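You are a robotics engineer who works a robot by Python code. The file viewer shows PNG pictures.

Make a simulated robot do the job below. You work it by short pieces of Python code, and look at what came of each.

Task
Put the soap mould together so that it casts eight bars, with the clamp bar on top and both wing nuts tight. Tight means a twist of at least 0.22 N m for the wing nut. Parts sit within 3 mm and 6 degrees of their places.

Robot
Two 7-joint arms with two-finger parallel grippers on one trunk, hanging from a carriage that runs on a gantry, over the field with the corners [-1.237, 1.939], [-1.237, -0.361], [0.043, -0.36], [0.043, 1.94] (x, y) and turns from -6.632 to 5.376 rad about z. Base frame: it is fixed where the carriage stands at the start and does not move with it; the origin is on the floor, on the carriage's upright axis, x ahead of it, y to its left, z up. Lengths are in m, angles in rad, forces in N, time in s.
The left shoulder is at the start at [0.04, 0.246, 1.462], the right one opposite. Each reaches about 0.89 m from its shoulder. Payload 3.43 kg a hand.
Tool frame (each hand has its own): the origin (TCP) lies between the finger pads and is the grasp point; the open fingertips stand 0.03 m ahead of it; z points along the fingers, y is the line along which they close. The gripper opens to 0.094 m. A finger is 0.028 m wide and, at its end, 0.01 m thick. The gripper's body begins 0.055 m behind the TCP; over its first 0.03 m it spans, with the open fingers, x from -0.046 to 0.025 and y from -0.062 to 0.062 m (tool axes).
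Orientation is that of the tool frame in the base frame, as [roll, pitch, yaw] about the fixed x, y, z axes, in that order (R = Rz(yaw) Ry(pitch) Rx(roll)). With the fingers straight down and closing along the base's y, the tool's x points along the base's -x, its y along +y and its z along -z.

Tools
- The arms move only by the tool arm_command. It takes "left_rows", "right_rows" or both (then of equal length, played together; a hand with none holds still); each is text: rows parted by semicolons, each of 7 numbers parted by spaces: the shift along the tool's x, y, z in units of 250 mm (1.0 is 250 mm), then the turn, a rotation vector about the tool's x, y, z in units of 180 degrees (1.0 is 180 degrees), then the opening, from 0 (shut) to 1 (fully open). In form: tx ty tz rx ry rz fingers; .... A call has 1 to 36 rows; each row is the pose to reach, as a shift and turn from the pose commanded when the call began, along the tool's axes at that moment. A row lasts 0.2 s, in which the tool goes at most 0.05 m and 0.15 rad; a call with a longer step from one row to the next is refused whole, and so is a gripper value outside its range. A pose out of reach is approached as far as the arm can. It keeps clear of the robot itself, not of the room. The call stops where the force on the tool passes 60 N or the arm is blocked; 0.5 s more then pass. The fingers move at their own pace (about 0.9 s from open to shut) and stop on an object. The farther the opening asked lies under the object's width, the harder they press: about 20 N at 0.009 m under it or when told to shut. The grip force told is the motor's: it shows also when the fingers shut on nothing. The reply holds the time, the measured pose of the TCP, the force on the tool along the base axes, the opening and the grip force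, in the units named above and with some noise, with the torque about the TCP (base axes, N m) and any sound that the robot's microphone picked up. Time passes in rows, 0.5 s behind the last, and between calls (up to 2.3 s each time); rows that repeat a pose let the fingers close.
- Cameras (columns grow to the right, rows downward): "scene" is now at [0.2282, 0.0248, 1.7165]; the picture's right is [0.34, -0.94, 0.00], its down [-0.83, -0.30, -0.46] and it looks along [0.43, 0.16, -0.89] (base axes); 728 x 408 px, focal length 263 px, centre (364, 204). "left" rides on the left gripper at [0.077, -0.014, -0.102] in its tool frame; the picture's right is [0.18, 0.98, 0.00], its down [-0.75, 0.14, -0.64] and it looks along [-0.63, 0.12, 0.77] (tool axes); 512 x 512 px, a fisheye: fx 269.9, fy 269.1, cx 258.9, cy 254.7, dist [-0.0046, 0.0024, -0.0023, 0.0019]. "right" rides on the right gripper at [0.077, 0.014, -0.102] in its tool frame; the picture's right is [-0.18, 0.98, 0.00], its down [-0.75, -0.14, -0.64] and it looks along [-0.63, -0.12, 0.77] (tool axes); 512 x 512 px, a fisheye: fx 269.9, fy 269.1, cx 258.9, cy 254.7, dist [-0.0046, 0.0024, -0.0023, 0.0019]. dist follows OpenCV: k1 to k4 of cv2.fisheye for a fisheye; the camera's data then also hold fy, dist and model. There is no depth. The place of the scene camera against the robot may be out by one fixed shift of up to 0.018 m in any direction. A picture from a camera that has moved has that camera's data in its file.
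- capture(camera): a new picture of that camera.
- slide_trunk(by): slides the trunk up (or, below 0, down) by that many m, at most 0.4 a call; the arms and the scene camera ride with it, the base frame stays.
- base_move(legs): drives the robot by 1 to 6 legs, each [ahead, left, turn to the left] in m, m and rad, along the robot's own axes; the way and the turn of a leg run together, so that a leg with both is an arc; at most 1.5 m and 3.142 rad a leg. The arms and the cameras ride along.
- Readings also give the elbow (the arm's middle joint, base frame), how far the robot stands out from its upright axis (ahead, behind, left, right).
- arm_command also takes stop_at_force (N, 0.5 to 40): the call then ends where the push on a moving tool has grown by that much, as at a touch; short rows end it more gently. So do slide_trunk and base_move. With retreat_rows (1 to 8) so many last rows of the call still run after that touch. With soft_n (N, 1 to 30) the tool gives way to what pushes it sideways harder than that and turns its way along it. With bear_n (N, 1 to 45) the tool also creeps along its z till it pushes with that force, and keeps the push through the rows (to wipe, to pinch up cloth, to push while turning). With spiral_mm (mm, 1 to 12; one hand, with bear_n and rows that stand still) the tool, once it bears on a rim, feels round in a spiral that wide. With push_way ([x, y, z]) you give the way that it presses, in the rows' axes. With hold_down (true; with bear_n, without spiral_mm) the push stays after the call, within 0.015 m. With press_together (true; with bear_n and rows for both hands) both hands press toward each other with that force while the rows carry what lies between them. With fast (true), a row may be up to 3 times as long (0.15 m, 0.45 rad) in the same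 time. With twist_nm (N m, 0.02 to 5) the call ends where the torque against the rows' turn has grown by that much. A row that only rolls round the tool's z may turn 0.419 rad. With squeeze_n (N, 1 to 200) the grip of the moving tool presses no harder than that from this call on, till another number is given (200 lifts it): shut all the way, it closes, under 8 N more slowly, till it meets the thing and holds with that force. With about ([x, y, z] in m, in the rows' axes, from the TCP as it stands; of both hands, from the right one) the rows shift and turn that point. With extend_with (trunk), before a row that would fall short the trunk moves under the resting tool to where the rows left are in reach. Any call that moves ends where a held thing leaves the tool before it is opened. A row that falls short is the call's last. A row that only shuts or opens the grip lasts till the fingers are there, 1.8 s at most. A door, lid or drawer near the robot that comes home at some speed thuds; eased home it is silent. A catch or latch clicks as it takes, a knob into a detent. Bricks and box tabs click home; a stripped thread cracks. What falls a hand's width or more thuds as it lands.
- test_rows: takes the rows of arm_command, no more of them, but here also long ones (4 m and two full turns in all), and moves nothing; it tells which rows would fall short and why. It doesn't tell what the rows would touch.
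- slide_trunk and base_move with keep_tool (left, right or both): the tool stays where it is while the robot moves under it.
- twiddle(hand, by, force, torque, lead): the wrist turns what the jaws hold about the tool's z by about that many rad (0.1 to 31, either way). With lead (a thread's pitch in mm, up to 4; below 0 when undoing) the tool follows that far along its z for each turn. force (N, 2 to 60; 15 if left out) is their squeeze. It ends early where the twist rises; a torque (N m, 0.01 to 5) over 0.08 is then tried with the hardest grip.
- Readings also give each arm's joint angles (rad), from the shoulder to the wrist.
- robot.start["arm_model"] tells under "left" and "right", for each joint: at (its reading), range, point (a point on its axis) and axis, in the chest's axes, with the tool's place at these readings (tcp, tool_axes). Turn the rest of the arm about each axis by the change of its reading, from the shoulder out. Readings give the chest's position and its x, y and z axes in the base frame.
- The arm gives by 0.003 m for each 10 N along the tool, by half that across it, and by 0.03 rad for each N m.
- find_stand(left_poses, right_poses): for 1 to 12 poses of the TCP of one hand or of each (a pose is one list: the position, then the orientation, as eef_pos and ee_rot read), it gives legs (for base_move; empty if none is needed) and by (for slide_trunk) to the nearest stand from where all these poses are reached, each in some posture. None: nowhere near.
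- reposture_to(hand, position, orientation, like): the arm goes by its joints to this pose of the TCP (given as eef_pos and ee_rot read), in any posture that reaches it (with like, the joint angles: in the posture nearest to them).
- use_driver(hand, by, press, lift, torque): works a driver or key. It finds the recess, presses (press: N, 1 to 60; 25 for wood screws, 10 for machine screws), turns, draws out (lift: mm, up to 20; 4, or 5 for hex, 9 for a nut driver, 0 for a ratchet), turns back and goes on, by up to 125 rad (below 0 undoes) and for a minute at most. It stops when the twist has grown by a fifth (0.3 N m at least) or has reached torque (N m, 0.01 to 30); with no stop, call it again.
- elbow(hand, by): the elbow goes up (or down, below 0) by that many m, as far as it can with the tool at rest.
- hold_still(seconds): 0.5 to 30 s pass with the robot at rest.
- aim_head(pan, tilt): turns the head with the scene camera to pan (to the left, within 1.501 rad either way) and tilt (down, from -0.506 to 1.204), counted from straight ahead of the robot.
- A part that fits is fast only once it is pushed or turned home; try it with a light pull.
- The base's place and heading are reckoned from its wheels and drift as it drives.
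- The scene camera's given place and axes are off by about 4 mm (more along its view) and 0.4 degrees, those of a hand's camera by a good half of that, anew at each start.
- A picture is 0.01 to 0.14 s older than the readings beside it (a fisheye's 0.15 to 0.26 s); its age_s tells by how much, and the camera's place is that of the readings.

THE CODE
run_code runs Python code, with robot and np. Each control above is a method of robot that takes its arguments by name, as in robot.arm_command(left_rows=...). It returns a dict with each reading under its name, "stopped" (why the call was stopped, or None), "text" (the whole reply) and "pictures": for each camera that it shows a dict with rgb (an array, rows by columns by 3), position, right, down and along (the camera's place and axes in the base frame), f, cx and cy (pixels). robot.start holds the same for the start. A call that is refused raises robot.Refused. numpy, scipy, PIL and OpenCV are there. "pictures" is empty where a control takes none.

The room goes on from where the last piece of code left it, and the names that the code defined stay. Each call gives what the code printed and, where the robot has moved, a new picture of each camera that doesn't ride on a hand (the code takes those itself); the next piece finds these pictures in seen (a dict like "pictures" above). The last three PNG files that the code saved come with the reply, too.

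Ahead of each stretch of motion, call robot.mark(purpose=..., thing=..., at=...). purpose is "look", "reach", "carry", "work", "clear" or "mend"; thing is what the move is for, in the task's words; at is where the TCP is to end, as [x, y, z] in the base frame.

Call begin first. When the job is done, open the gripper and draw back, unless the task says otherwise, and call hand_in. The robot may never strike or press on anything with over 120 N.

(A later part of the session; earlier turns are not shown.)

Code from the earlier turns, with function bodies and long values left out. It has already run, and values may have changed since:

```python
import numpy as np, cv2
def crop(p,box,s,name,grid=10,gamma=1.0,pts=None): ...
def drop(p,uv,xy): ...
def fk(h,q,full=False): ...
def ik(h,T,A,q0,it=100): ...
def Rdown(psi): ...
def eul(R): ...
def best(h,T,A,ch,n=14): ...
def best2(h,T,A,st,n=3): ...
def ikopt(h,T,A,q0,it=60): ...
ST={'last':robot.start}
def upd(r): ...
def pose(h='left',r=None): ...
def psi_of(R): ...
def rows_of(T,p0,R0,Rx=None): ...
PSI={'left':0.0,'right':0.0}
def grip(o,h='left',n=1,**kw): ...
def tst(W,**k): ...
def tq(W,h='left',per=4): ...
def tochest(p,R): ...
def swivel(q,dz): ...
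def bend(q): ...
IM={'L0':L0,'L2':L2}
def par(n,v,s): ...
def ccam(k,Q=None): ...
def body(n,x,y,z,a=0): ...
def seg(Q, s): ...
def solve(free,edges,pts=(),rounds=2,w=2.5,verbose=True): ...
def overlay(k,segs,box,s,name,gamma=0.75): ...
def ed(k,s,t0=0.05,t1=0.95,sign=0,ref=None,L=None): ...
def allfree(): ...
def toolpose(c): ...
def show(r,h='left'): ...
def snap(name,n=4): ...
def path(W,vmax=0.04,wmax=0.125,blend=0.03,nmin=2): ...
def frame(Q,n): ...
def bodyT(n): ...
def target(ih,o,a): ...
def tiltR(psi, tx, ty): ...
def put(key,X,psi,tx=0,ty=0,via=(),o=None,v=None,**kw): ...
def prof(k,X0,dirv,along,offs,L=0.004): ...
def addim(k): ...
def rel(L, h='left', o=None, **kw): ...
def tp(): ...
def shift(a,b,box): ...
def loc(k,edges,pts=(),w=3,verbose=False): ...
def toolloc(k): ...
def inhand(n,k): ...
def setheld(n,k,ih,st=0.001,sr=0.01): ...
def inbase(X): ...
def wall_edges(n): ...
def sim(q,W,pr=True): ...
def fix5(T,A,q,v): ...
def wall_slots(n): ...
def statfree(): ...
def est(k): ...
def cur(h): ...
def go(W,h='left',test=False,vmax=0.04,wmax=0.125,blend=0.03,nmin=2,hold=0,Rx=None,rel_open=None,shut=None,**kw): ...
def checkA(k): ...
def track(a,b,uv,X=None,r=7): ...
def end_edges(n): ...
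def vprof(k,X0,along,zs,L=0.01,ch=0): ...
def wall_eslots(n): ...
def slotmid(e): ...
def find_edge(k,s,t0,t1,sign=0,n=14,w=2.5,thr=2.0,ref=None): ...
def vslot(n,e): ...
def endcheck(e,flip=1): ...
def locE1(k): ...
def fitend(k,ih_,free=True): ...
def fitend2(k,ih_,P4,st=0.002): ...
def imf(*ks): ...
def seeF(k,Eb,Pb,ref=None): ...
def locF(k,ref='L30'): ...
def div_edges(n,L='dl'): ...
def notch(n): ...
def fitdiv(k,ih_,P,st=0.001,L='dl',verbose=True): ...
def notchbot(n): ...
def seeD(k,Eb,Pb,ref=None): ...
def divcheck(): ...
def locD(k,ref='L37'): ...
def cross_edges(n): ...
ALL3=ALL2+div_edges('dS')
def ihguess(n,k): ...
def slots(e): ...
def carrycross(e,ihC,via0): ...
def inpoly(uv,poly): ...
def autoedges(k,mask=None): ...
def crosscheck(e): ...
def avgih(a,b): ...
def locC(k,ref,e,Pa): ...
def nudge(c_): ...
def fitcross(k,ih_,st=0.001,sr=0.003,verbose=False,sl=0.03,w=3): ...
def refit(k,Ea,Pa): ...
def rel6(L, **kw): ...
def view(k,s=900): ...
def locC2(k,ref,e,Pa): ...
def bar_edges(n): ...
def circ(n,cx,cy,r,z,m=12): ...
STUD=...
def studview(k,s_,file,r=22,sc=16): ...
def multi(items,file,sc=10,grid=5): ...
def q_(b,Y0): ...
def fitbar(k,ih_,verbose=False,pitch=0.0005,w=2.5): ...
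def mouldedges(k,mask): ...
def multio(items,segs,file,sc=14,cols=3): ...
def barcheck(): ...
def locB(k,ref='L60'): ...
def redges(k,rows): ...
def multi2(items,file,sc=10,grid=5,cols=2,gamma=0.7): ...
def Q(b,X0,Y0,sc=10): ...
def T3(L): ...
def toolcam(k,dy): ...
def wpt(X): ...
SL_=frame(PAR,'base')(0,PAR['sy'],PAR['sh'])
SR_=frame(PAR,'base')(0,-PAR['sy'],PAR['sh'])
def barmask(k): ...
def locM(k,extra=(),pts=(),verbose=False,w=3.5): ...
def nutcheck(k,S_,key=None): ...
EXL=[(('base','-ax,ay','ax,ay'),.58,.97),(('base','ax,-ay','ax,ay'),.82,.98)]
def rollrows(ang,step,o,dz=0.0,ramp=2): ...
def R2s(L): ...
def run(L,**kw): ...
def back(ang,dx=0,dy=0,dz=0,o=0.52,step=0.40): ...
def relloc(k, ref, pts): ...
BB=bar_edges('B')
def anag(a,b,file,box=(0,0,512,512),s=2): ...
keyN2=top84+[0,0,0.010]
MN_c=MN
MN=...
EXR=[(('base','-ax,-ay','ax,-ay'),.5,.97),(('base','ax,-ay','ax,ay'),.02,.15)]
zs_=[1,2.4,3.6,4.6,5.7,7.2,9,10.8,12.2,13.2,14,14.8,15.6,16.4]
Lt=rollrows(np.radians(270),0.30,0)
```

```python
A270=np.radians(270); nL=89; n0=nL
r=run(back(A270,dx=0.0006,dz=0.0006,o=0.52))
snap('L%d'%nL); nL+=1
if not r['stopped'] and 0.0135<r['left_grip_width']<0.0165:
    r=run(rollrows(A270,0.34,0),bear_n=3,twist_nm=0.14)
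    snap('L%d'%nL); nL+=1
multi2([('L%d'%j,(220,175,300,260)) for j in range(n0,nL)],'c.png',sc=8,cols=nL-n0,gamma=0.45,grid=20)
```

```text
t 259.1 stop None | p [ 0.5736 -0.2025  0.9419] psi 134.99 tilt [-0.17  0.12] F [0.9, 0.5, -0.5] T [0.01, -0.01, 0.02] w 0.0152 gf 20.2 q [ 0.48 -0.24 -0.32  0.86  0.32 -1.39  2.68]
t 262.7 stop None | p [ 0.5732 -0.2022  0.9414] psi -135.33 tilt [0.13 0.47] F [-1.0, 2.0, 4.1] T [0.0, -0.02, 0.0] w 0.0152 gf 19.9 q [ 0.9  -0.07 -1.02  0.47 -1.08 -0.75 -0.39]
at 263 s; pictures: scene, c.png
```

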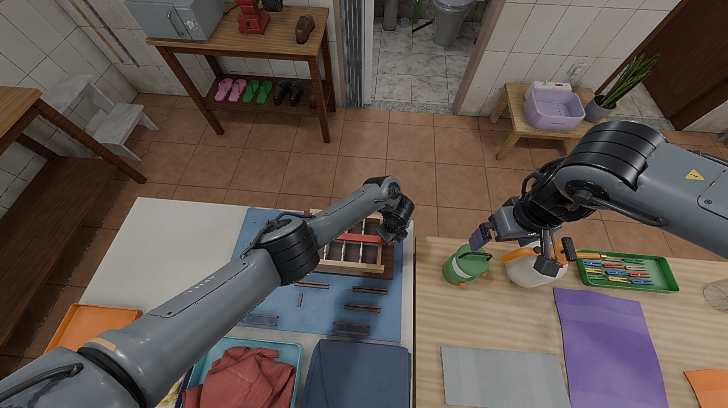

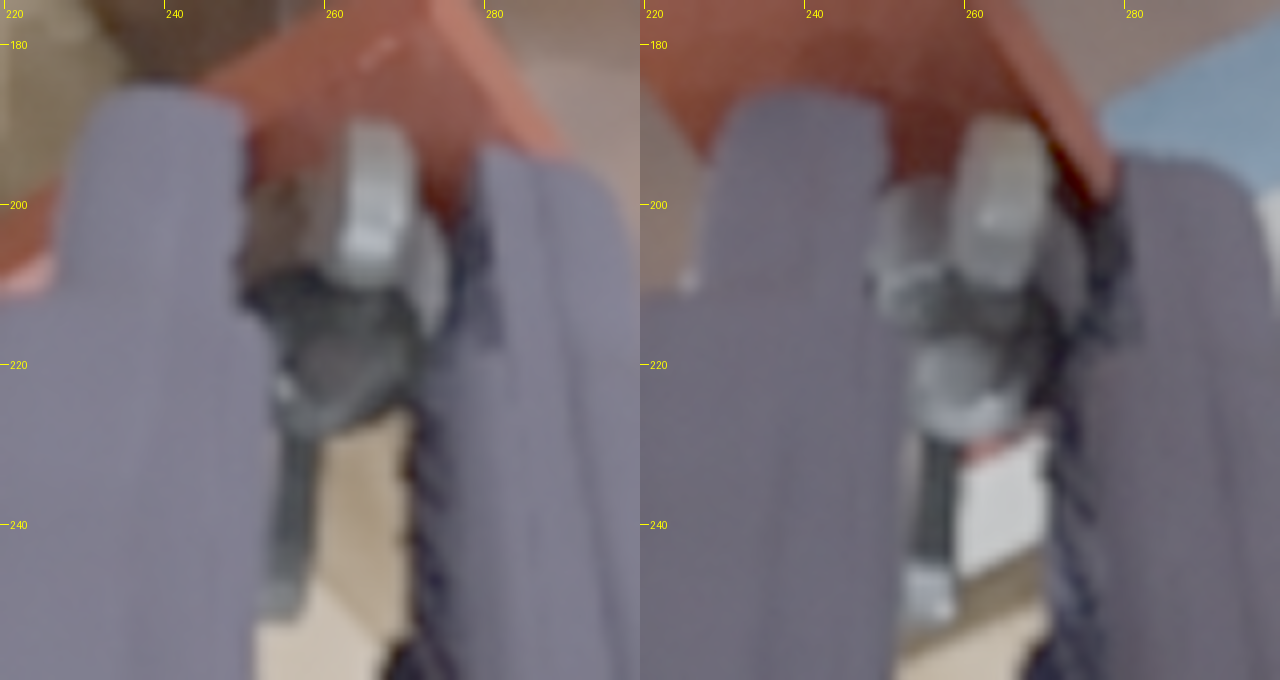

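```python
n0=nL; off=0.0019; zt_=[0.9428,0.9418,0.9409]
for i in range(3):
    z_now=tp()[0][2]; dz=(z_now-off)-zt_[i]
    r=run(back(A270,dz=dz,o=0.52))
    z_new=tp()[0][2]; off+=0.7*(zt_[i]-z_new); print('off',off)
    snap('L%d'%nL); nL+=1
    w_=r['left_grip_width']; ok=(0.0355<w_<0.0385) if i%2==0 else (0.0135<w_<0.0165)
    if r['stopped'] or not ok: print('check'); break
    r=run(rollrows(A270,0.34,0),bear_n=3,twist_nm=0.14)
    snap('L%d'%nL); nL+=1
    if r['stopped']: break
multi2([('L%d'%j,(220,175,300,260)) for j in range(n0,nL)],'c.png',sc=6,cols=min(3,nL-n0),gamma=0.45,grid=20)
```

```text
t 267.8 stop None | p [ 0.5749 -0.2029  0.9434] psi 135.12 tilt [-0.03  0.33] F [-0.6, -0.6, -0.4] T [-0.03, 0.02, -0.02] w 0.0367 gf 20.8 q [ 0.48 -0.25 -0.32  0.86  0.37 -1.39  2.64]
off 0.001506352137869758
t 271.4 stop None | p [ 0.5735 -0.202   0.9423] psi -135.22 tilt [-0.07  0.53] F [-1.7, 3.2, 4.6] T [0.01, -0.01, 0.03] w 0.0367 gf 19.7 q [ 0.9  -0.07 -0.99  0.47 -1.08 -0.78 -0.41]
t 276.9 stop None | p [ 0.5736 -0.2025  0.9434] psi 135.07 tilt [-0.02  0.15] F [-1.0, -0.7, -0.2] T [0.0, 0.01, 0.02] w 0.0146 gf 20.4 q [ 0.48 -0.24 -0.31  0.86  0.35 -1.38  2.66]
off 0.0004045507384822216
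t 280.6 stop None | p [ 0.5735 -0.2013  0.9417] psi -135.12 tilt [-0.07  0.13] F [-0.3, -1.3, 3.0] T [0.03, 0.04, 0.05] w 0.0146 gf 19.6 q [ 0.9  -0.06 -1.    0.48 -1.08 -0.76 -0.4 ]
t 285.9 stop None | p [ 0.5741 -0.2015  0.9402] psi 135.02 tilt [-0.08  0.2 ] F [-0.3, -0.5, 0.2] T [-0.04, 0.01, -0.02] w 0.0369 gf 19.8 q [ 0.48 -0.25 -0.31  0.85  0.34 -1.38  2.66]
off 0.0009026015828568083
t 289.4 stop None | p [ 0.5738 -0.2029  0.9399] psi -135.40 tilt [0.01 0.08] F [-0.4, 0.4, 4.2] T [-0.01, 0.01, 0.04] w 0.0369 gf 19.9 q [ 0.9  -0.07 -1.02  0.46 -1.07 -0.74 -0.41]
at 289 s; pictures: scene, c.png
```

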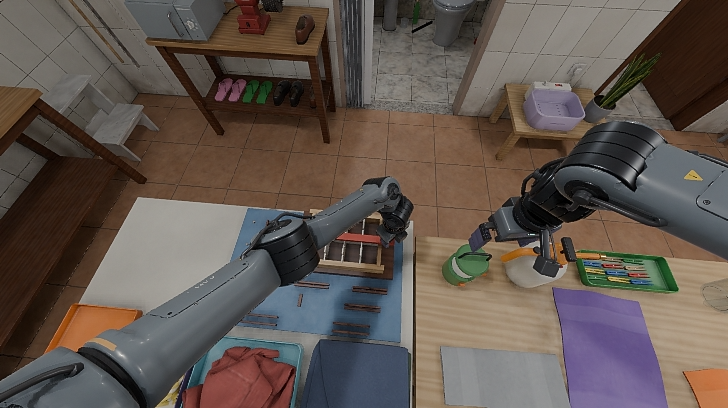

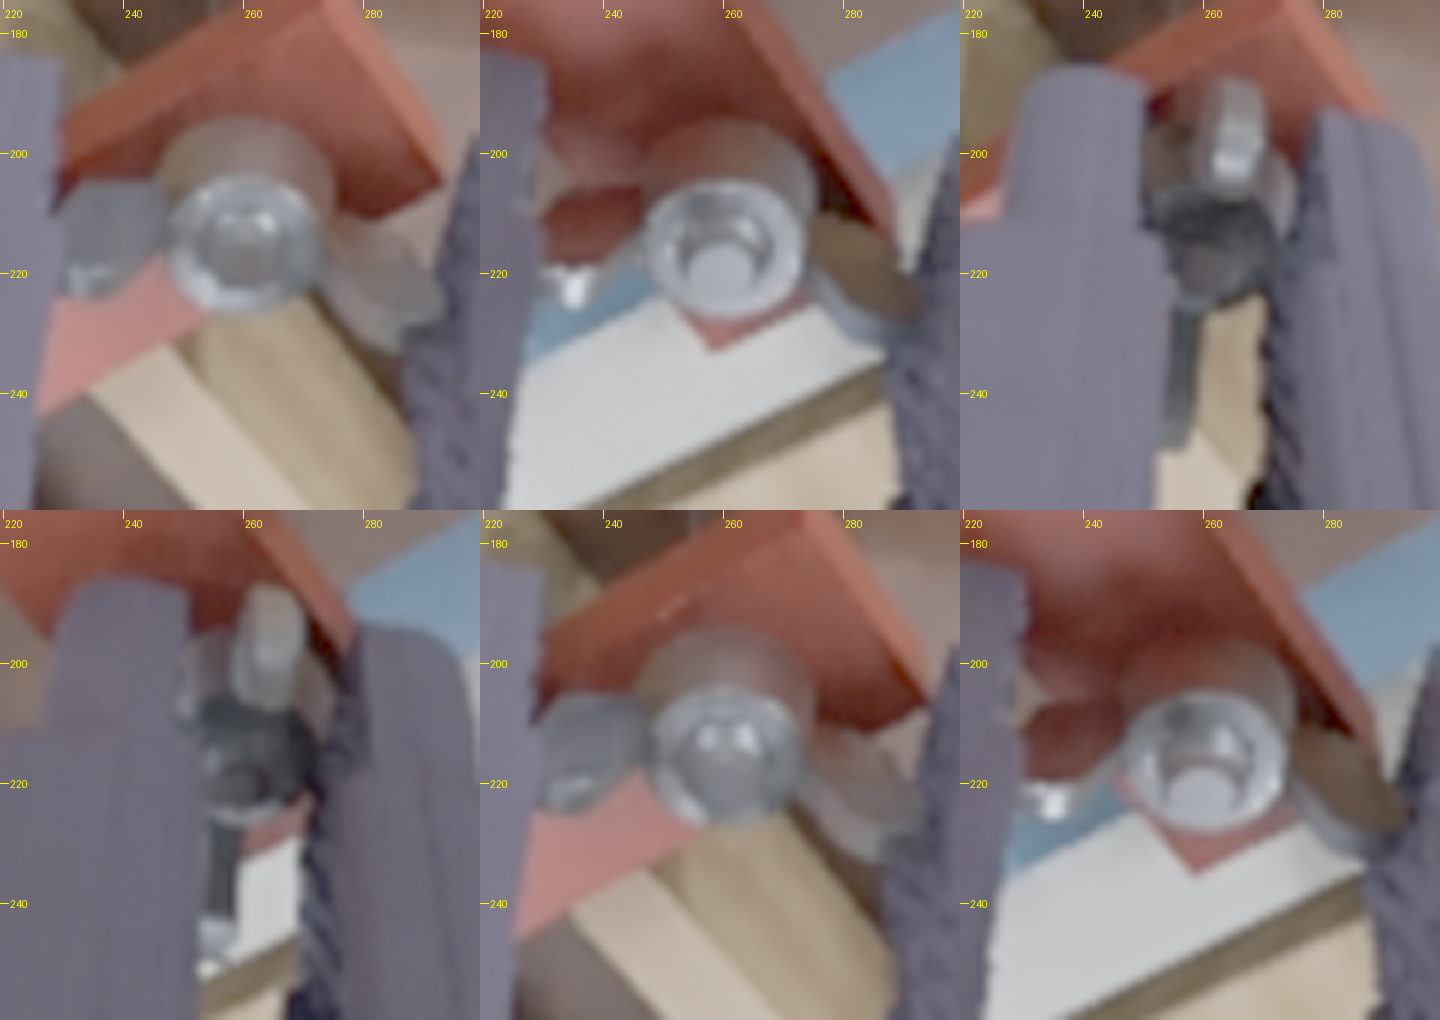

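```python
n0=nL
z_now=tp()[0][2]; dz=(z_now-0.0012)-0.9395
r=run(back(A270,dz=dz,o=0.52))
snap('L%d'%nL); nL+=1
if not r['stopped'] and 0.0135<r['left_grip_width']<0.0165:
    r=run(rollrows(A270,0.2,0,dz=0.0009),twist_nm=0.14)
    snap('L%d'%nL); nL+=1
multi2([('L%d'%j,(220,175,300,260)) for j in range(n0,nL)],'c.png',sc=8,cols=nL-n0,gamma=0.45,grid=20)
view('L%d'%(nL-1))
```

```text
t 294.2 stop None | p [ 0.5738 -0.2037  0.9391] psi 135.14 tilt [-0.02  0.4 ] F [-0.7, -0.9, -0.2] T [0.01, 0.03, -0.01] w 0.0152 gf 19.9 q [ 0.48 -0.25 -0.31  0.84  0.34 -1.37  2.66]
t 298.2 stop stopped in row 13 (left hand): the torque grew by the amount asked; the commanded pose is now the measured one | p [ 0.5736 -0.2029  0.9384] psi 9.81 tilt [0.07 0.18] F [-0.9, -0.7, 0.1] T [0.0, 0.02, 0.0] w 0.0151 gf 20.2 q [ 0.59 -0.09 -0.44  0.77 -0.64 -1.3   1.45]
    ['stopped in row 13 (left hand): the torque grew by the amount asked; the commanded pose is now the measured one']
L98 [ 0.5726 -0.2021  0.9385]
at 298 s; pictures: scene, c.png, L98_v.png
```

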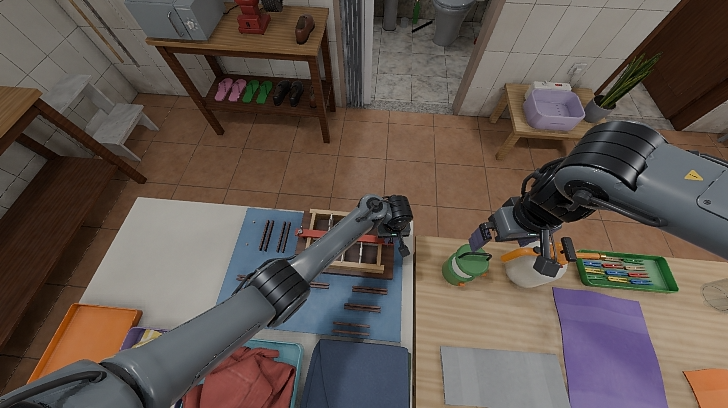

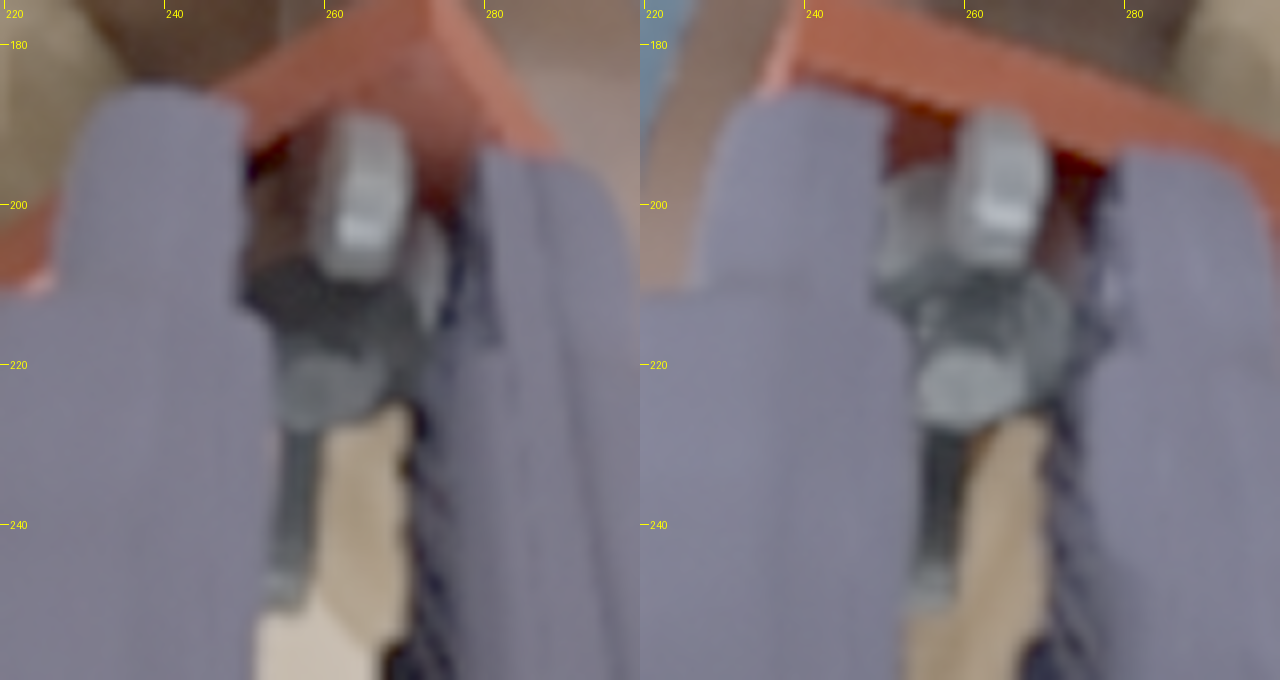

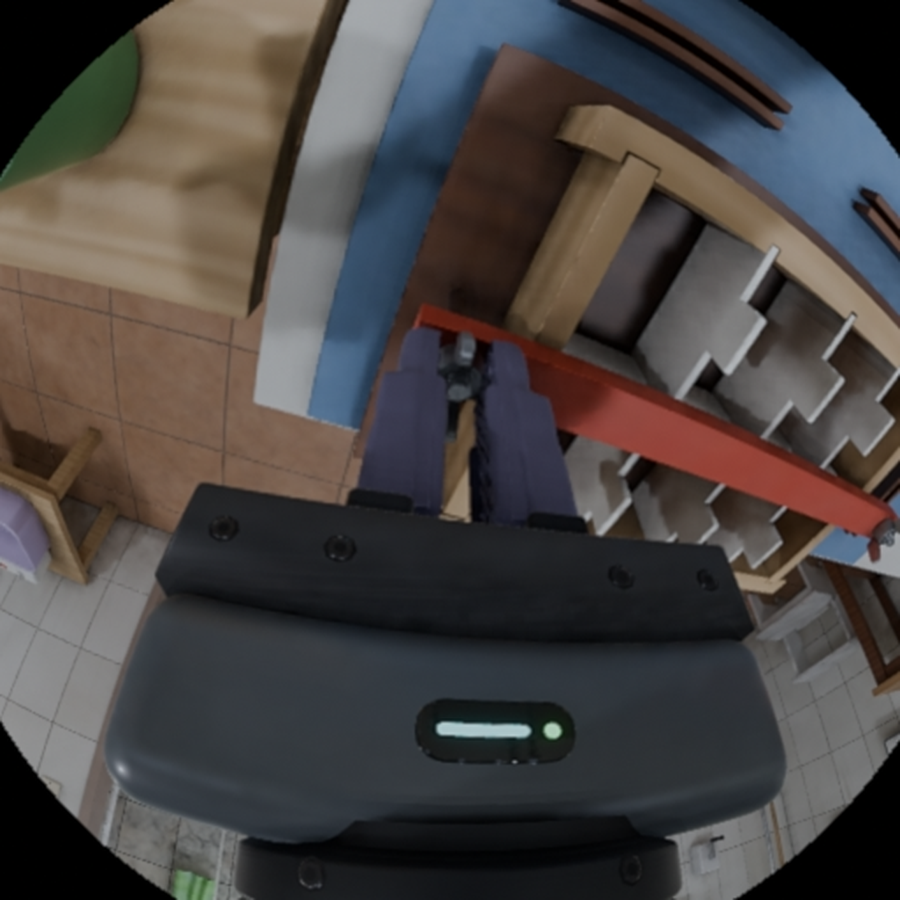

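```python
Lt=[(0,0,0.0002*i/26,0.04*i,0) for i in range(1,27)]
r=run(Lt,twist_nm=0.33)
snap('L99')
multi2([('L98',(220,175,300,260)),('L99',(220,175,300,260))],'c.png',sc=8,cols=2,gamma=0.45,grid=20)
print(r['text'][-900:])
```

```text
t 305.1 stop None | p [ 0.5742 -0.2025  0.9402] psi -49.26 tilt [-0.03  0.21] F [-1.5, 1.7, 3.9] T [-0.1, 0.0, 0.27] w 0.0158 gf 20.0 q [ 0.74 -0.06 -0.64  0.6  -0.92 -1.09  0.79]
.139, -0.003, 2.281]
left_ft_force: [-1.5, 1.7, 3.9]
left_wrist_torque: [-0.1, 0.0, 0.27]
left_grip_width: 0.0158
left_grasp_force: 20.0
left_joint angles: [0.745, -0.063, -0.642, 0.6, -0.922, -1.091, 0.789]
left_elbow: [0.3656, 0.0215, 1.2733]
right_eef_pos: [0.4763, -0.4067, 1.2423]
right_ee_rot: [-3.139, -0.003, -2.948]
right_ft_force: [-0.5, 0.4, -0.3]
right_wrist_torque: [0.01, 0.0, 0.0]
right_grip_width: 0.0936
right_grasp_force: 0.0
right_joint angles: [1.89, 0.546, -2.021, 1.738, -1.255, 0.222, 2.292]
right_elbow: [0.2603, -0.578, 1.5896]
left joints allow a turn about the tool's z of: [5.236, -3.142]
trunk travel left (down, up): [-0.658, 0.123]
robot x, y, heading: [0.0387, -0.1099, -0.251]
stands out: [0.592, 0.094, 0.311, 0.477]
chest position: [0.0371, -0.1087, 1.5042]
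chest axes: [[0.9683, -0.2499, 0.0], [0.2499, 0.9683, 0.0], [0.0, 0.0, 1.0]]
head pan, tilt: [0.349, 1.093]
at 305 s; pictures: scene, c.png
```

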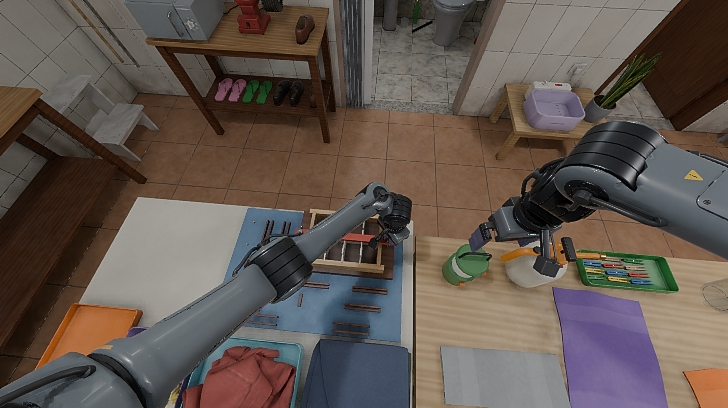

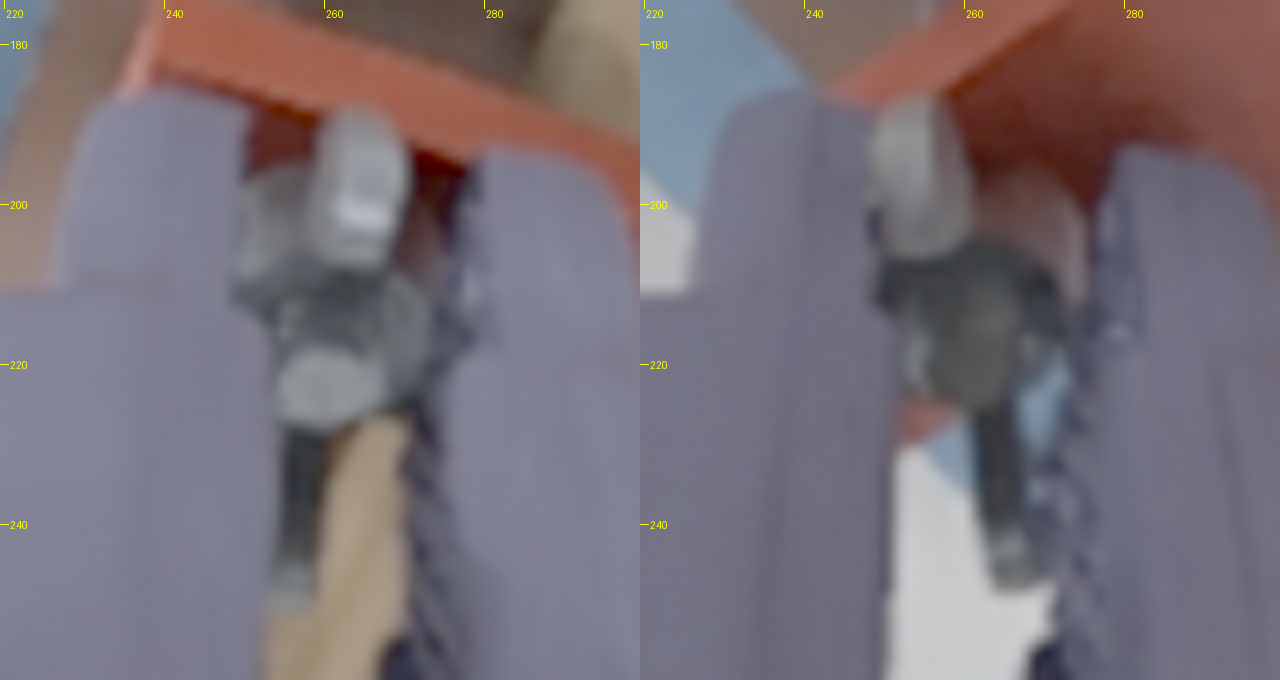

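```python
Lt=[(0,0,0,0.04*i,0) for i in range(1,8)]+[(0,0,0,0.28,0)]*3
r=run(Lt,twist_nm=0.16)
snap('L100')
multi2([('L99',(220,175,300,260)),('L100',(220,175,300,260))],'c.png',sc=8,cols=2,gamma=0.45,grid=20)
print(r['text'][:600])
```

```text
t 307.6 stop None | p [ 0.5743 -0.2029  0.9403] psi -65.42 tilt [0.03 0.13] F [-1.6, 1.0, 4.2] T [-0.09, 0.12, 0.24] w 0.0158 gf 20.1 q [ 0.78 -0.06 -0.72  0.57 -0.97 -1.02  0.58]
time: 307.6
left_eef_pos: [0.5749, -0.2032, 0.9392]
left_ee_rot: [3.14, -0.001, 1.999]
left_ft_force: [-1.6, 1.0, 4.2]
left_mean force: [-1.97, 0.46, 4.08]
left_wrist_torque: [-0.09, 0.12, 0.24]
left_grip_width: 0.0158
left_grasp_force: 20.1
left_joint angles: [0.78, -0.058, -0.717, 0.571, -0.967, -1.023, 0.585]
left_elbow: [0.3731, 0.0153, 1.2826]
right_eef_pos: [0.4763, -0.4068, 1.2423]
right_ee_rot: [-3.139, -0.003, -2.948]
right_ft_force: [-0.4, 0.9, -0.4]
right_mean force: [0.41, -0.03, 0.63]
right_wrist_torque: [-0.01, -0.01, -0.03]
right_grip_width: 0.0936
right_grasp_force: 0.1
right_j
at 308 s; pictures: scene, c.png
```

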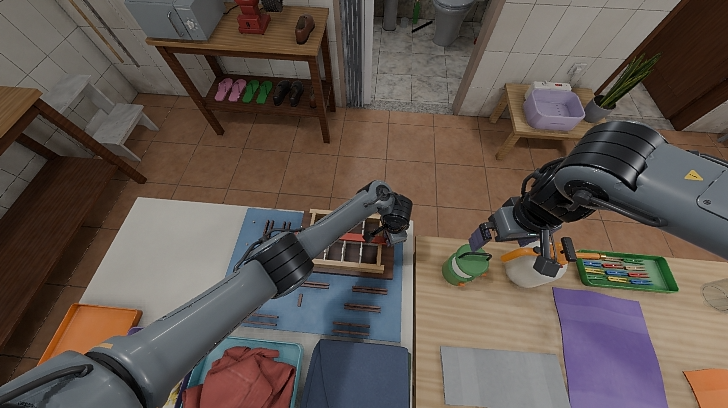

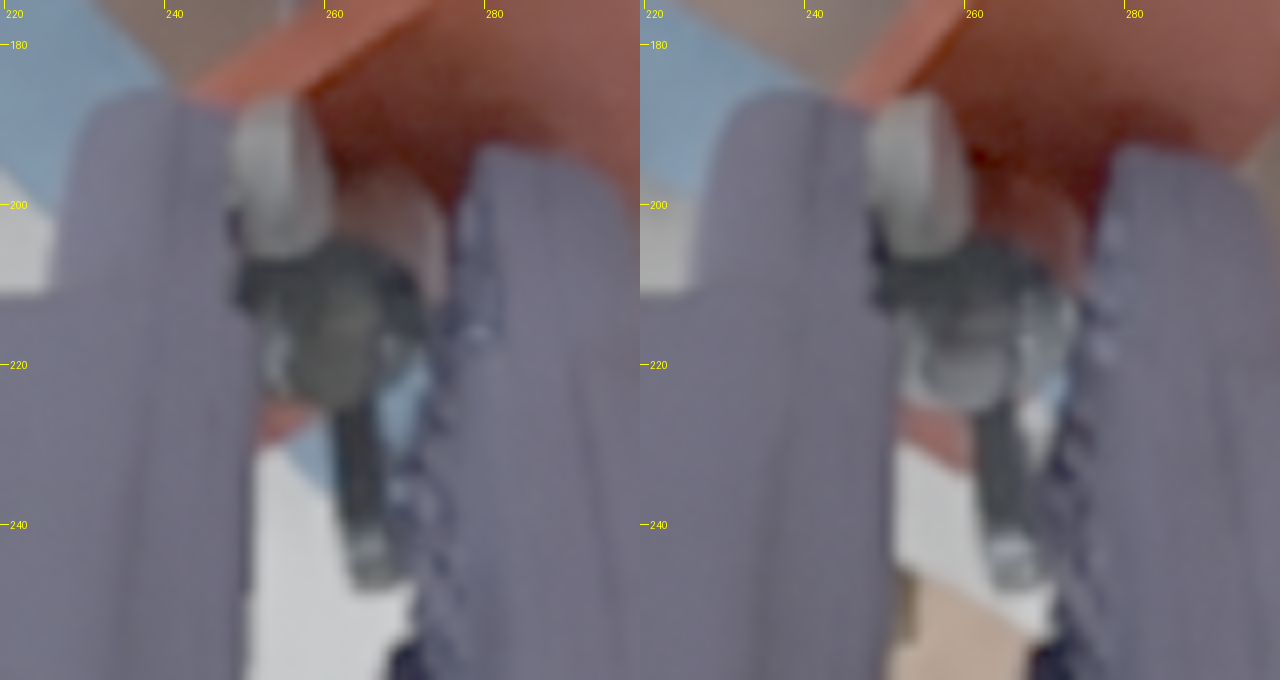

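```python
cc=robot.capture(camera='left'); print([k for k in cc.keys()]); print(cc['text'][:500])
MN=MN_c
k='L100'; locM(k,[(('base','-ax,-ay','ax,-ay'),.05,.4)],verbose=True); nutcheck(k,SR_,np.array([0,0,0.0328]))
overlay(k,ALL3+BB[:2],(0,0,512,310),2.7,'o.png')
```

```text
['stopped', 'text', 'taken', 'pictures']
taken
L100 ('wN', 'wt,-wl', 'wt,wl') 14 med 0.10 sd 0.04
L100 ('wN', '-wt,-wl', '-wt,wl') 14 med 0.00 sd 0.10
L100 ('wN', '-wt,-wl', 'wt,-wl') 14 med 0.91 sd 0.07
L100 ('wF', 'wt,-wl', 'wt,wl') 14 med 0.10 sd 0.05
L100 ('wF', 'wt,-wl', 'wt,wl') 14 med -0.10 sd 0.08
L100 ('wF', '-wt,-wl', '-wt,wl') 14 med -0.10 sd 0.13
L100 ('wF', '-wt,wl', 'wt,wl') 14 med 0.18 sd 0.05
L100 ('eR', '-el,et', 'el,et') 13 med -0.02 sd 0.10
L100 ('eR', '-el,et', 'el,et') 14 med -0.10 sd 0.10
L100 ('eR', '-el,-et', 'el,-et') 13 med 0.01 sd 0.23
L100 ('eR', '-el,-et', 'el,-et') 13 med 0.40 sd 0.06
L100 ('base', '-ax,-ay', 'ax,-ay') 14 med 0.11 sd 0.08

nut-stud mm [  0.49  -0.85 -11.79] tilt [-0.11 -0.06] psi -65.3 TCP [ 0.5735 -0.2027  0.9397]
at 308 s; pictures: o.png
```

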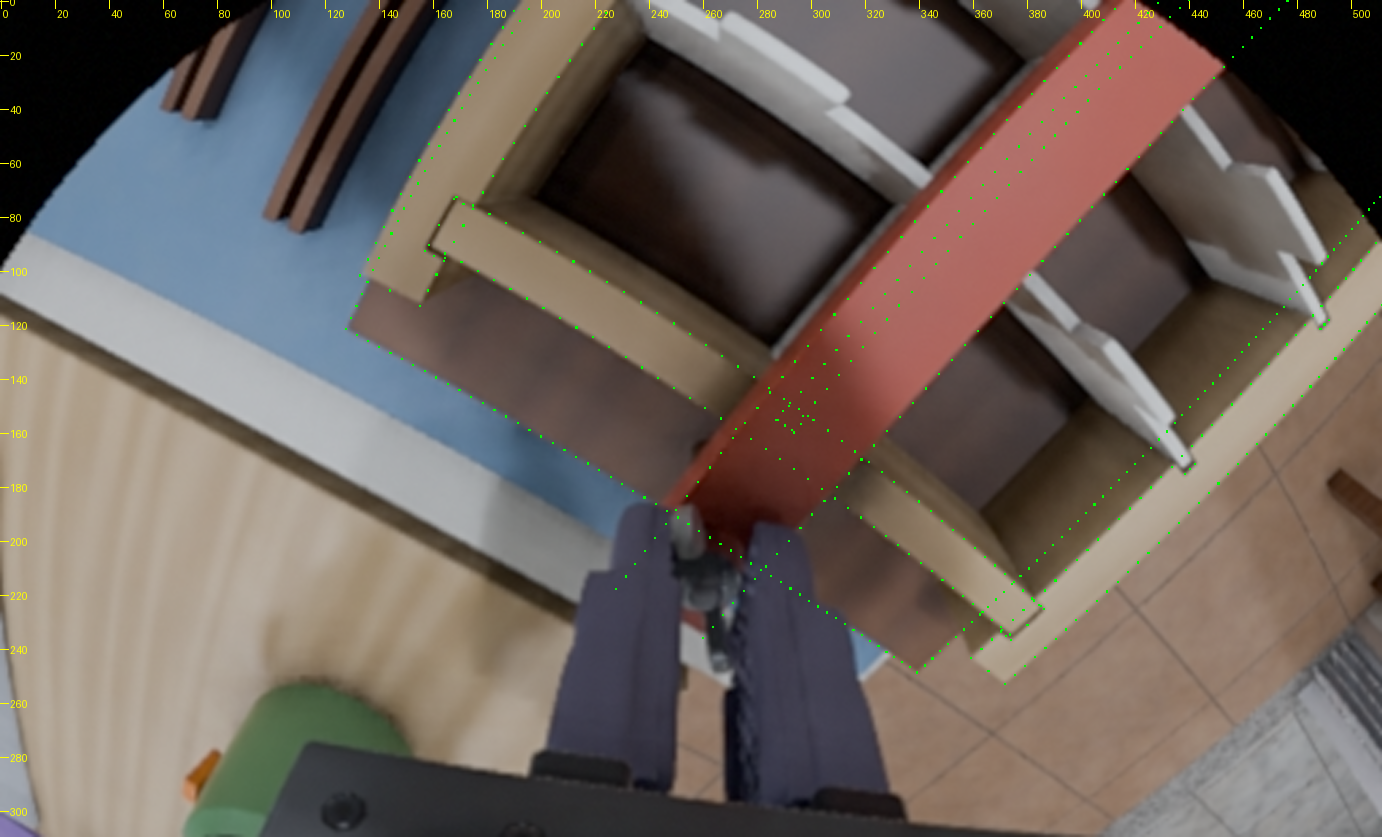

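```python
Lt=[(0,0,0,0.05*i,0) for i in range(1,15)]+[(0,0,0,0.70,0)]*2
r=run(Lt,twist_nm=0.15)
snap('L101')
multi2([('L100',(220,175,300,260)),('L101',(220,175,300,260))],'c.png',sc=8,cols=2,gamma=0.45,grid=20)
print(r['text'][:420])
```

```text
t 309.1 stop stopped in row 4 (left hand): the torque grew by the amount asked; the commanded pose is now the measured one | p [ 0.5746 -0.2028  0.9397] psi -72.96 tilt [-0.16 -0.08] F [-1.2, -0.9, 0.6] T [-0.03, 0.02, 0.07] w 0.0158 gf 20.4 q [ 0.8  -0.06 -0.75  0.55 -0.99 -0.99  0.48]
    ['stopped in row 4 (left hand): the torque grew by the amount asked; the commanded pose is now the measured one']
time: 309.1
left_eef_pos: [0.5749, -0.2031, 0.9392]
left_ee_rot: [-3.137, 0.001, 1.868]
left_ft_force: [-1.2, -0.9, 0.6]
left_wrist_torque: [-0.03, 0.02, 0.07]
left_grip_width: 0.0158
left_grasp_force: 20.4
left_joint angles: [0.796, -0.056, -0.747, 0.553, -0.986, -0.986, 0.482]
left_elbow: [0.3775, 0.0161, 1.2852]
right_eef_pos: [0.4762, -0.4068, 1.2423]
right_ee_rot: [-3.139, -0.003, -2.948]
right_ft_force: [-1.1,
at 309 s; pictures: scene, c.png
```

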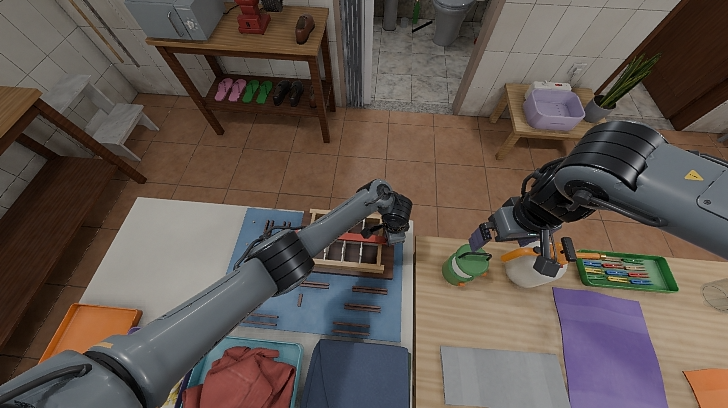

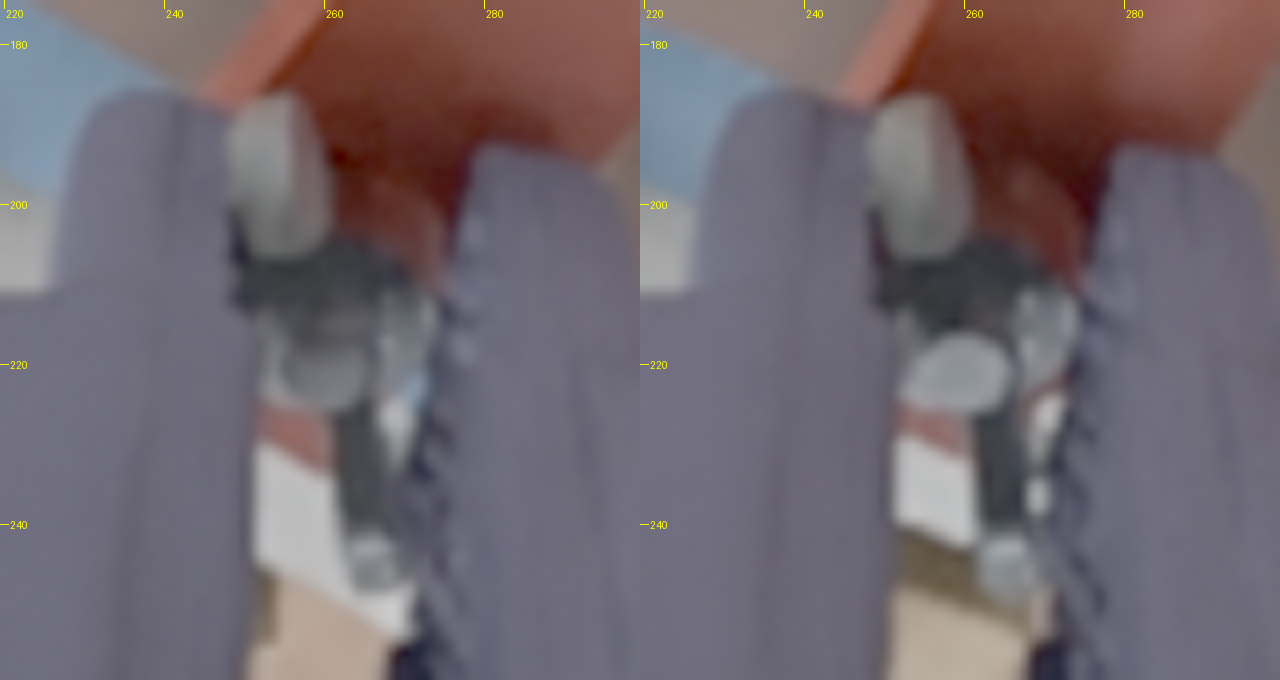

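```python
Lt=[(0,0,0,0.04*i,0) for i in range(1,21)]
r=run(Lt,twist_nm=0.31)
snap('L102')
multi2([('L101',(220,175,300,260)),('L102',(220,175,300,260))],'c.png',sc=8,cols=2,gamma=0.45,grid=20)
print(r['text'][:420])
```

```text
t 310.0 stop stopped in row 3 (left hand): the torque grew by the amount asked; the commanded pose is now the measured one | p [ 0.5741 -0.203   0.94  ] psi -74.98 tilt [-0.25 -0.13] F [-0.5, -0.1, -0.4] T [-0.01, 0.02, -0.07] w 0.0157 gf 20.8 q [ 0.8  -0.06 -0.76  0.55 -0.99 -0.98  0.45]
    ['stopped in row 3 (left hand): the torque grew by the amount asked; the commanded pose is now the measured one']
time: 310.0
left_eef_pos: [0.5748, -0.203, 0.9393]
left_ee_rot: [-3.137, 0.001, 1.834]
left_ft_force: [-0.5, -0.1, -0.4]
left_wrist_torque: [-0.01, 0.02, -0.07]
left_grip_width: 0.0157
left_grasp_force: 20.8
left_joint angles: [0.801, -0.056, -0.756, 0.546, -0.991, -0.977, 0.454]
left_elbow: [0.376, 0.0172, 1.2881]
right_eef_pos: [0.4762, -0.4067, 1.2423]
right_ee_rot: [-3.139, -0.003, -2.948]
right_ft_force: [0.4, 0
at 310 s; pictures: scene, c.png
```

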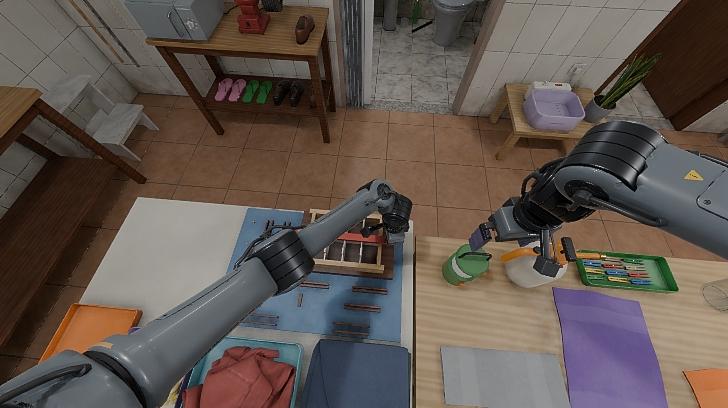

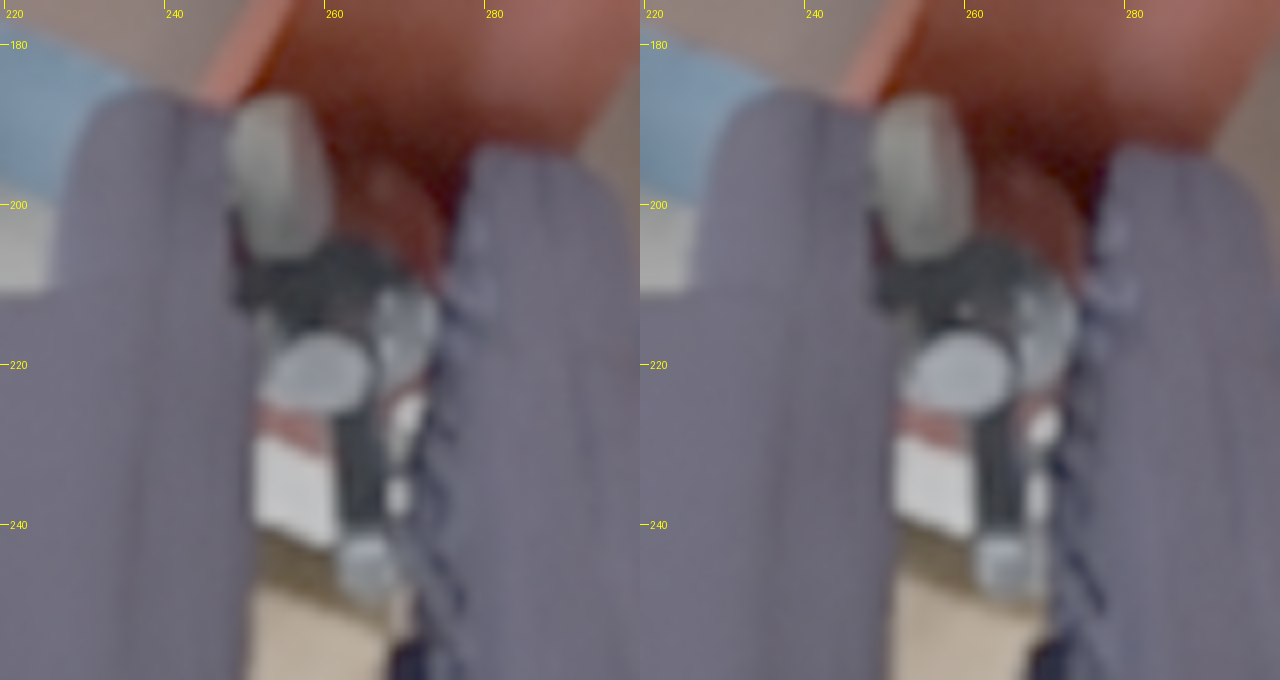

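```python
p,_=tp(); psL=np.radians(164)
W=[(p[0],p[1],0.972,PSI['left'],0.33,0.02),(0.573,-0.05,0.978,0.75,0.33),(SL_[0],SL_[1],0.974,psL,0.33),(SL_[0],SL_[1],0.9395,psL,0.33,0.014)]
T=go(W,test=True,rel_open=0.33,wmax=0.147,blend=0.02,hold=1)
print(np.round(T[-8:,:4],3))
```

```text
35 rows: every row is in reach
[[0.573 0.073 0.975 2.454]
 [0.573 0.084 0.974 2.601]
 [0.573 0.094 0.974 2.748]
 [0.573 0.102 0.97  2.857]
 [0.573 0.103 0.957 2.862]
 [0.573 0.103 0.944 2.862]
 [0.573 0.103 0.94  2.862]
 [0.573 0.103 0.94  2.862]]
at 310 s; pictures: scene
```

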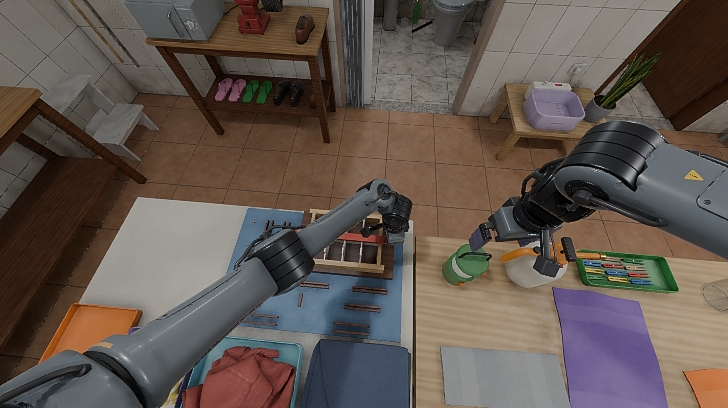

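```python
robot.mark(purpose='reach',thing='first wing nut',at=[SL_[0],SL_[1],0.939])
est('L100') if False else None
W[-1]=(SL_[0],SL_[1],0.9402,psL,0.33,0.014)
r=go(W,rel_open=0.33,wmax=0.147,blend=0.02,hold=1)
snap('L103'); view('L103')
MN=[np.array([(210,178),(312,190),(330,228),(355,298),(420,305),(512,400),(512,512),(0,512),(0,330),(110,272),(172,272),(196,205)],float)]
locM('L103',EXL,verbose=True); d_=nutcheck('L103',SL_,np.array([0,0,0.022]))
overlay('L103',STUD,(220,175,300,260),10,'o.png',gamma=0.5)
```

```text
t 318.0 stop None | p [0.5711 0.1033 0.9401] psi 164.09 tilt [ 0.01 -0.1 ] F [-0.3, 0.5, 0.2] T [0.0, -0.01, -0.02] w 0.0309 gf 0.0 q [ 0.14  0.01  0.17  1.4   0.32 -1.53  2.63]
L103 [0.5711 0.104  0.9402]
L103 ('wN', 'wt,-wl', 'wt,wl') 14 med -0.10 sd 0.08
L103 ('wN', 'wt,-wl', 'wt,wl') 14 med 0.00 sd 0.12
L103 ('wN', 'wt,-wl', 'wt,wl') 14 med 0.00 sd 0.14
L103 ('wN', 'wt,-wl', 'wt,wl') 14 med -0.15 sd 0.12
L103 ('wN', '-wt,-wl', '-wt,wl') 11 med -0.20 sd 0.19
L103 ('wF', 'wt,-wl', 'wt,wl') 14 med 0.11 sd 0.10
L103 ('wF', 'wt,-wl', 'wt,wl') 14 med 0.01 sd 0.08
L103 ('wF', '-wt,-wl', '-wt,wl') 14 med -0.11 sd 0.08
L103 ('wF', '-wt,-wl', 'wt,-wl') 14 med 0.40 sd 0.11
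L103 ('eL', '-el,et', 'el,et') 14 med -0.10 sd 0.09
L103 ('eL', '-el,-et', 'el,-et') 14 med 0.05 sd 0.23
L103 ('base', '-ax,ay', 'ax,ay') 14 med 0.85 sd 0.66
L103 ('base', 'ax,-ay', 'ax,ay') 14 med 0.25 sd 0.16

nut-stud mm [-2.63  1.63 -0.59] tilt [ 0.06 -0.17] psi 164.1 TCP [0.5704 0.1042 0.9401]
at 318 s; pictures: scene, L103_v.png, o.png
```

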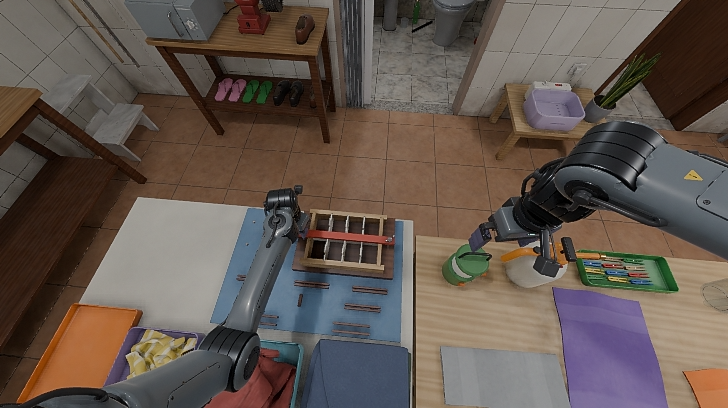

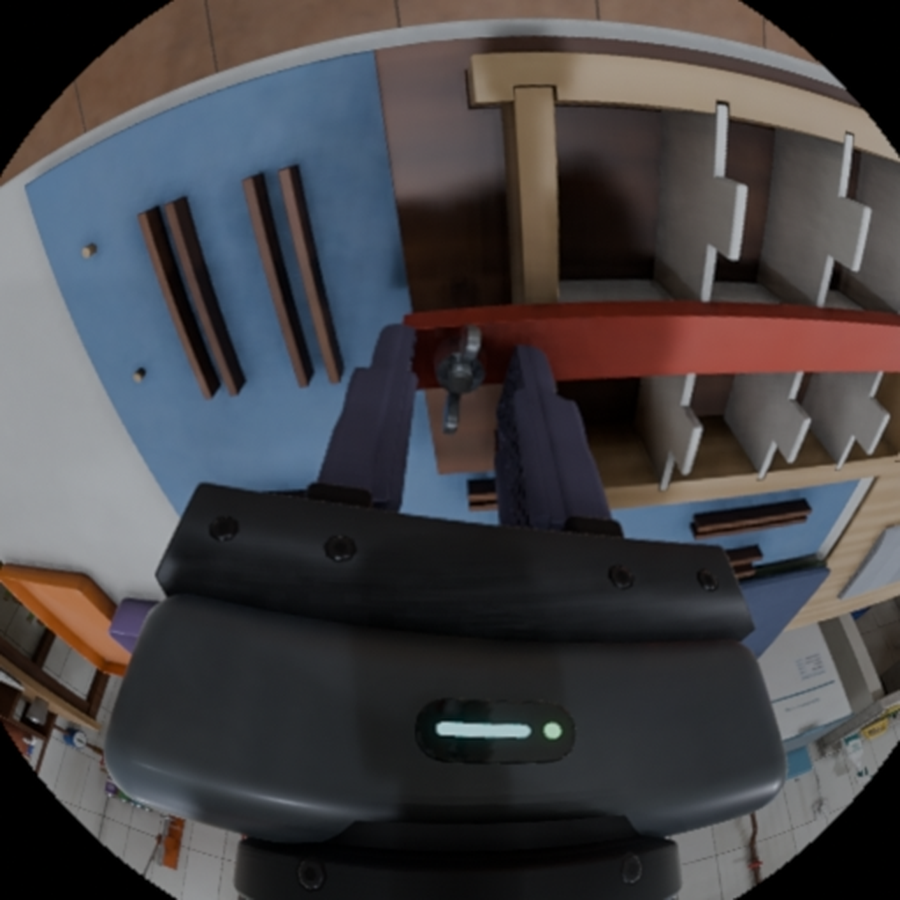

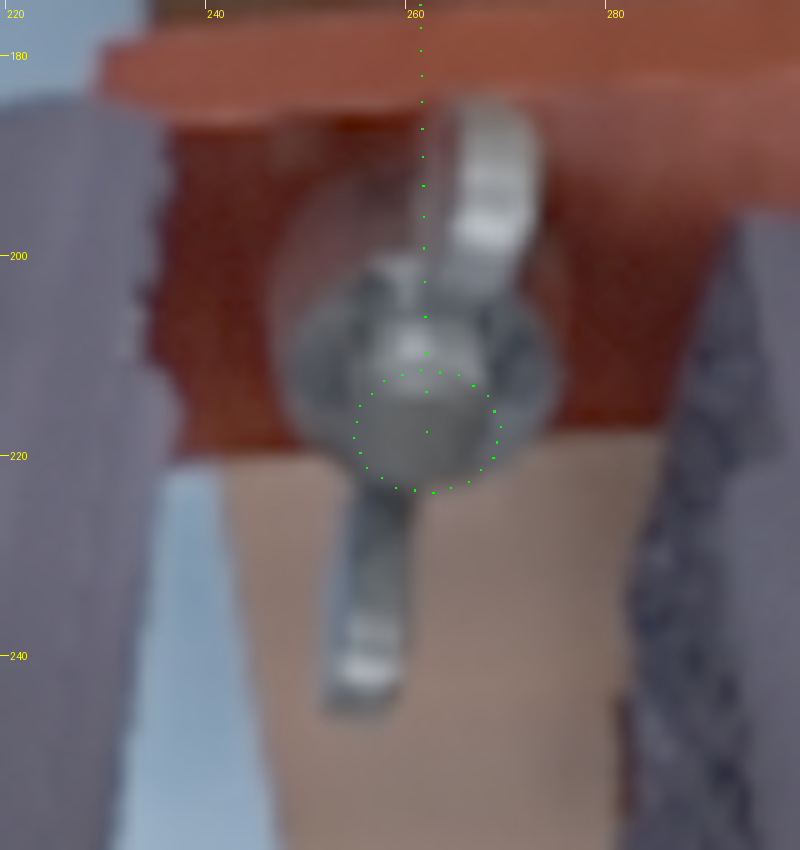

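```python
r=rel([(1.4,-0.7,-0.8,0,0.28),(2.2,-1.05,-1.3,0,0.24),(2.2,-1.05,-1.3,0,0.0)])
snap('L104'); n0=104
if 0.0135<r['left_grip_width']<0.0165:
    robot.mark(purpose='work',thing='first wing nut',at=[SL_[0],SL_[1],0.938])
    Lt=rollrows(4.8,0.145,0,dz=0.0007); print(len(Lt))
    r=run(Lt,twist_nm=0.33)
    snap('L105')
    multi2([('L104',(220,175,300,260)),('L105',(220,175,300,260))],'c.png',sc=8,cols=2,gamma=0.45,grid=20)
    print(r['text'][:420])
```

```text
t 319.0 stop None | p [0.5734 0.1022 0.9392] psi 164.04 tilt [ 0.01 -0.11] F [0.1, 0.1, 0.4] T [-0.06, -0.01, -0.03] w 0.015 gf 19.1 q [ 0.15  0.01  0.17  1.38  0.32 -1.53  2.63]
35
t 322.1 stop stopped in row 9 (left hand): the torque grew by the amount asked; the commanded pose is now the measured one | p [0.5733 0.1022 0.94  ] psi 108.71 tilt [-0.14 -0.2 ] F [0.6, -0.6, 0.1] T [0.01, -0.04, -0.05] w 0.0156 gf 19.6 q [ 0.14  0.03  0.23  1.4  -0.1  -1.54  2.02]
    ['stopped in row 9 (left hand): the torque grew by the amount asked; the commanded pose is now the measured one']
time: 322.1
left_eef_pos: [0.5737, 0.1013, 0.94]
left_ee_rot: [3.138, -0.003, -1.244]
left_ft_force: [0.6, -0.6, 0.1]
left_wrist_torque: [0.01, -0.04, -0.05]
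left_grip_width: 0.0156
left_grasp_force: 19.6
left_joint angles: [0.136, 0.031, 0.229, 1.396, -0.098, -1.538, 2.016]
left_elbow: [0.2165, 0.1171, 1.1727]
right_eef_pos: [0.4763, -0.4066, 1.2423]
right_ee_rot: [-3.139, -0.003, -2.948]
right_ft_force: [-0.3, -0.7
at 322 s; pictures: scene, c.png
```

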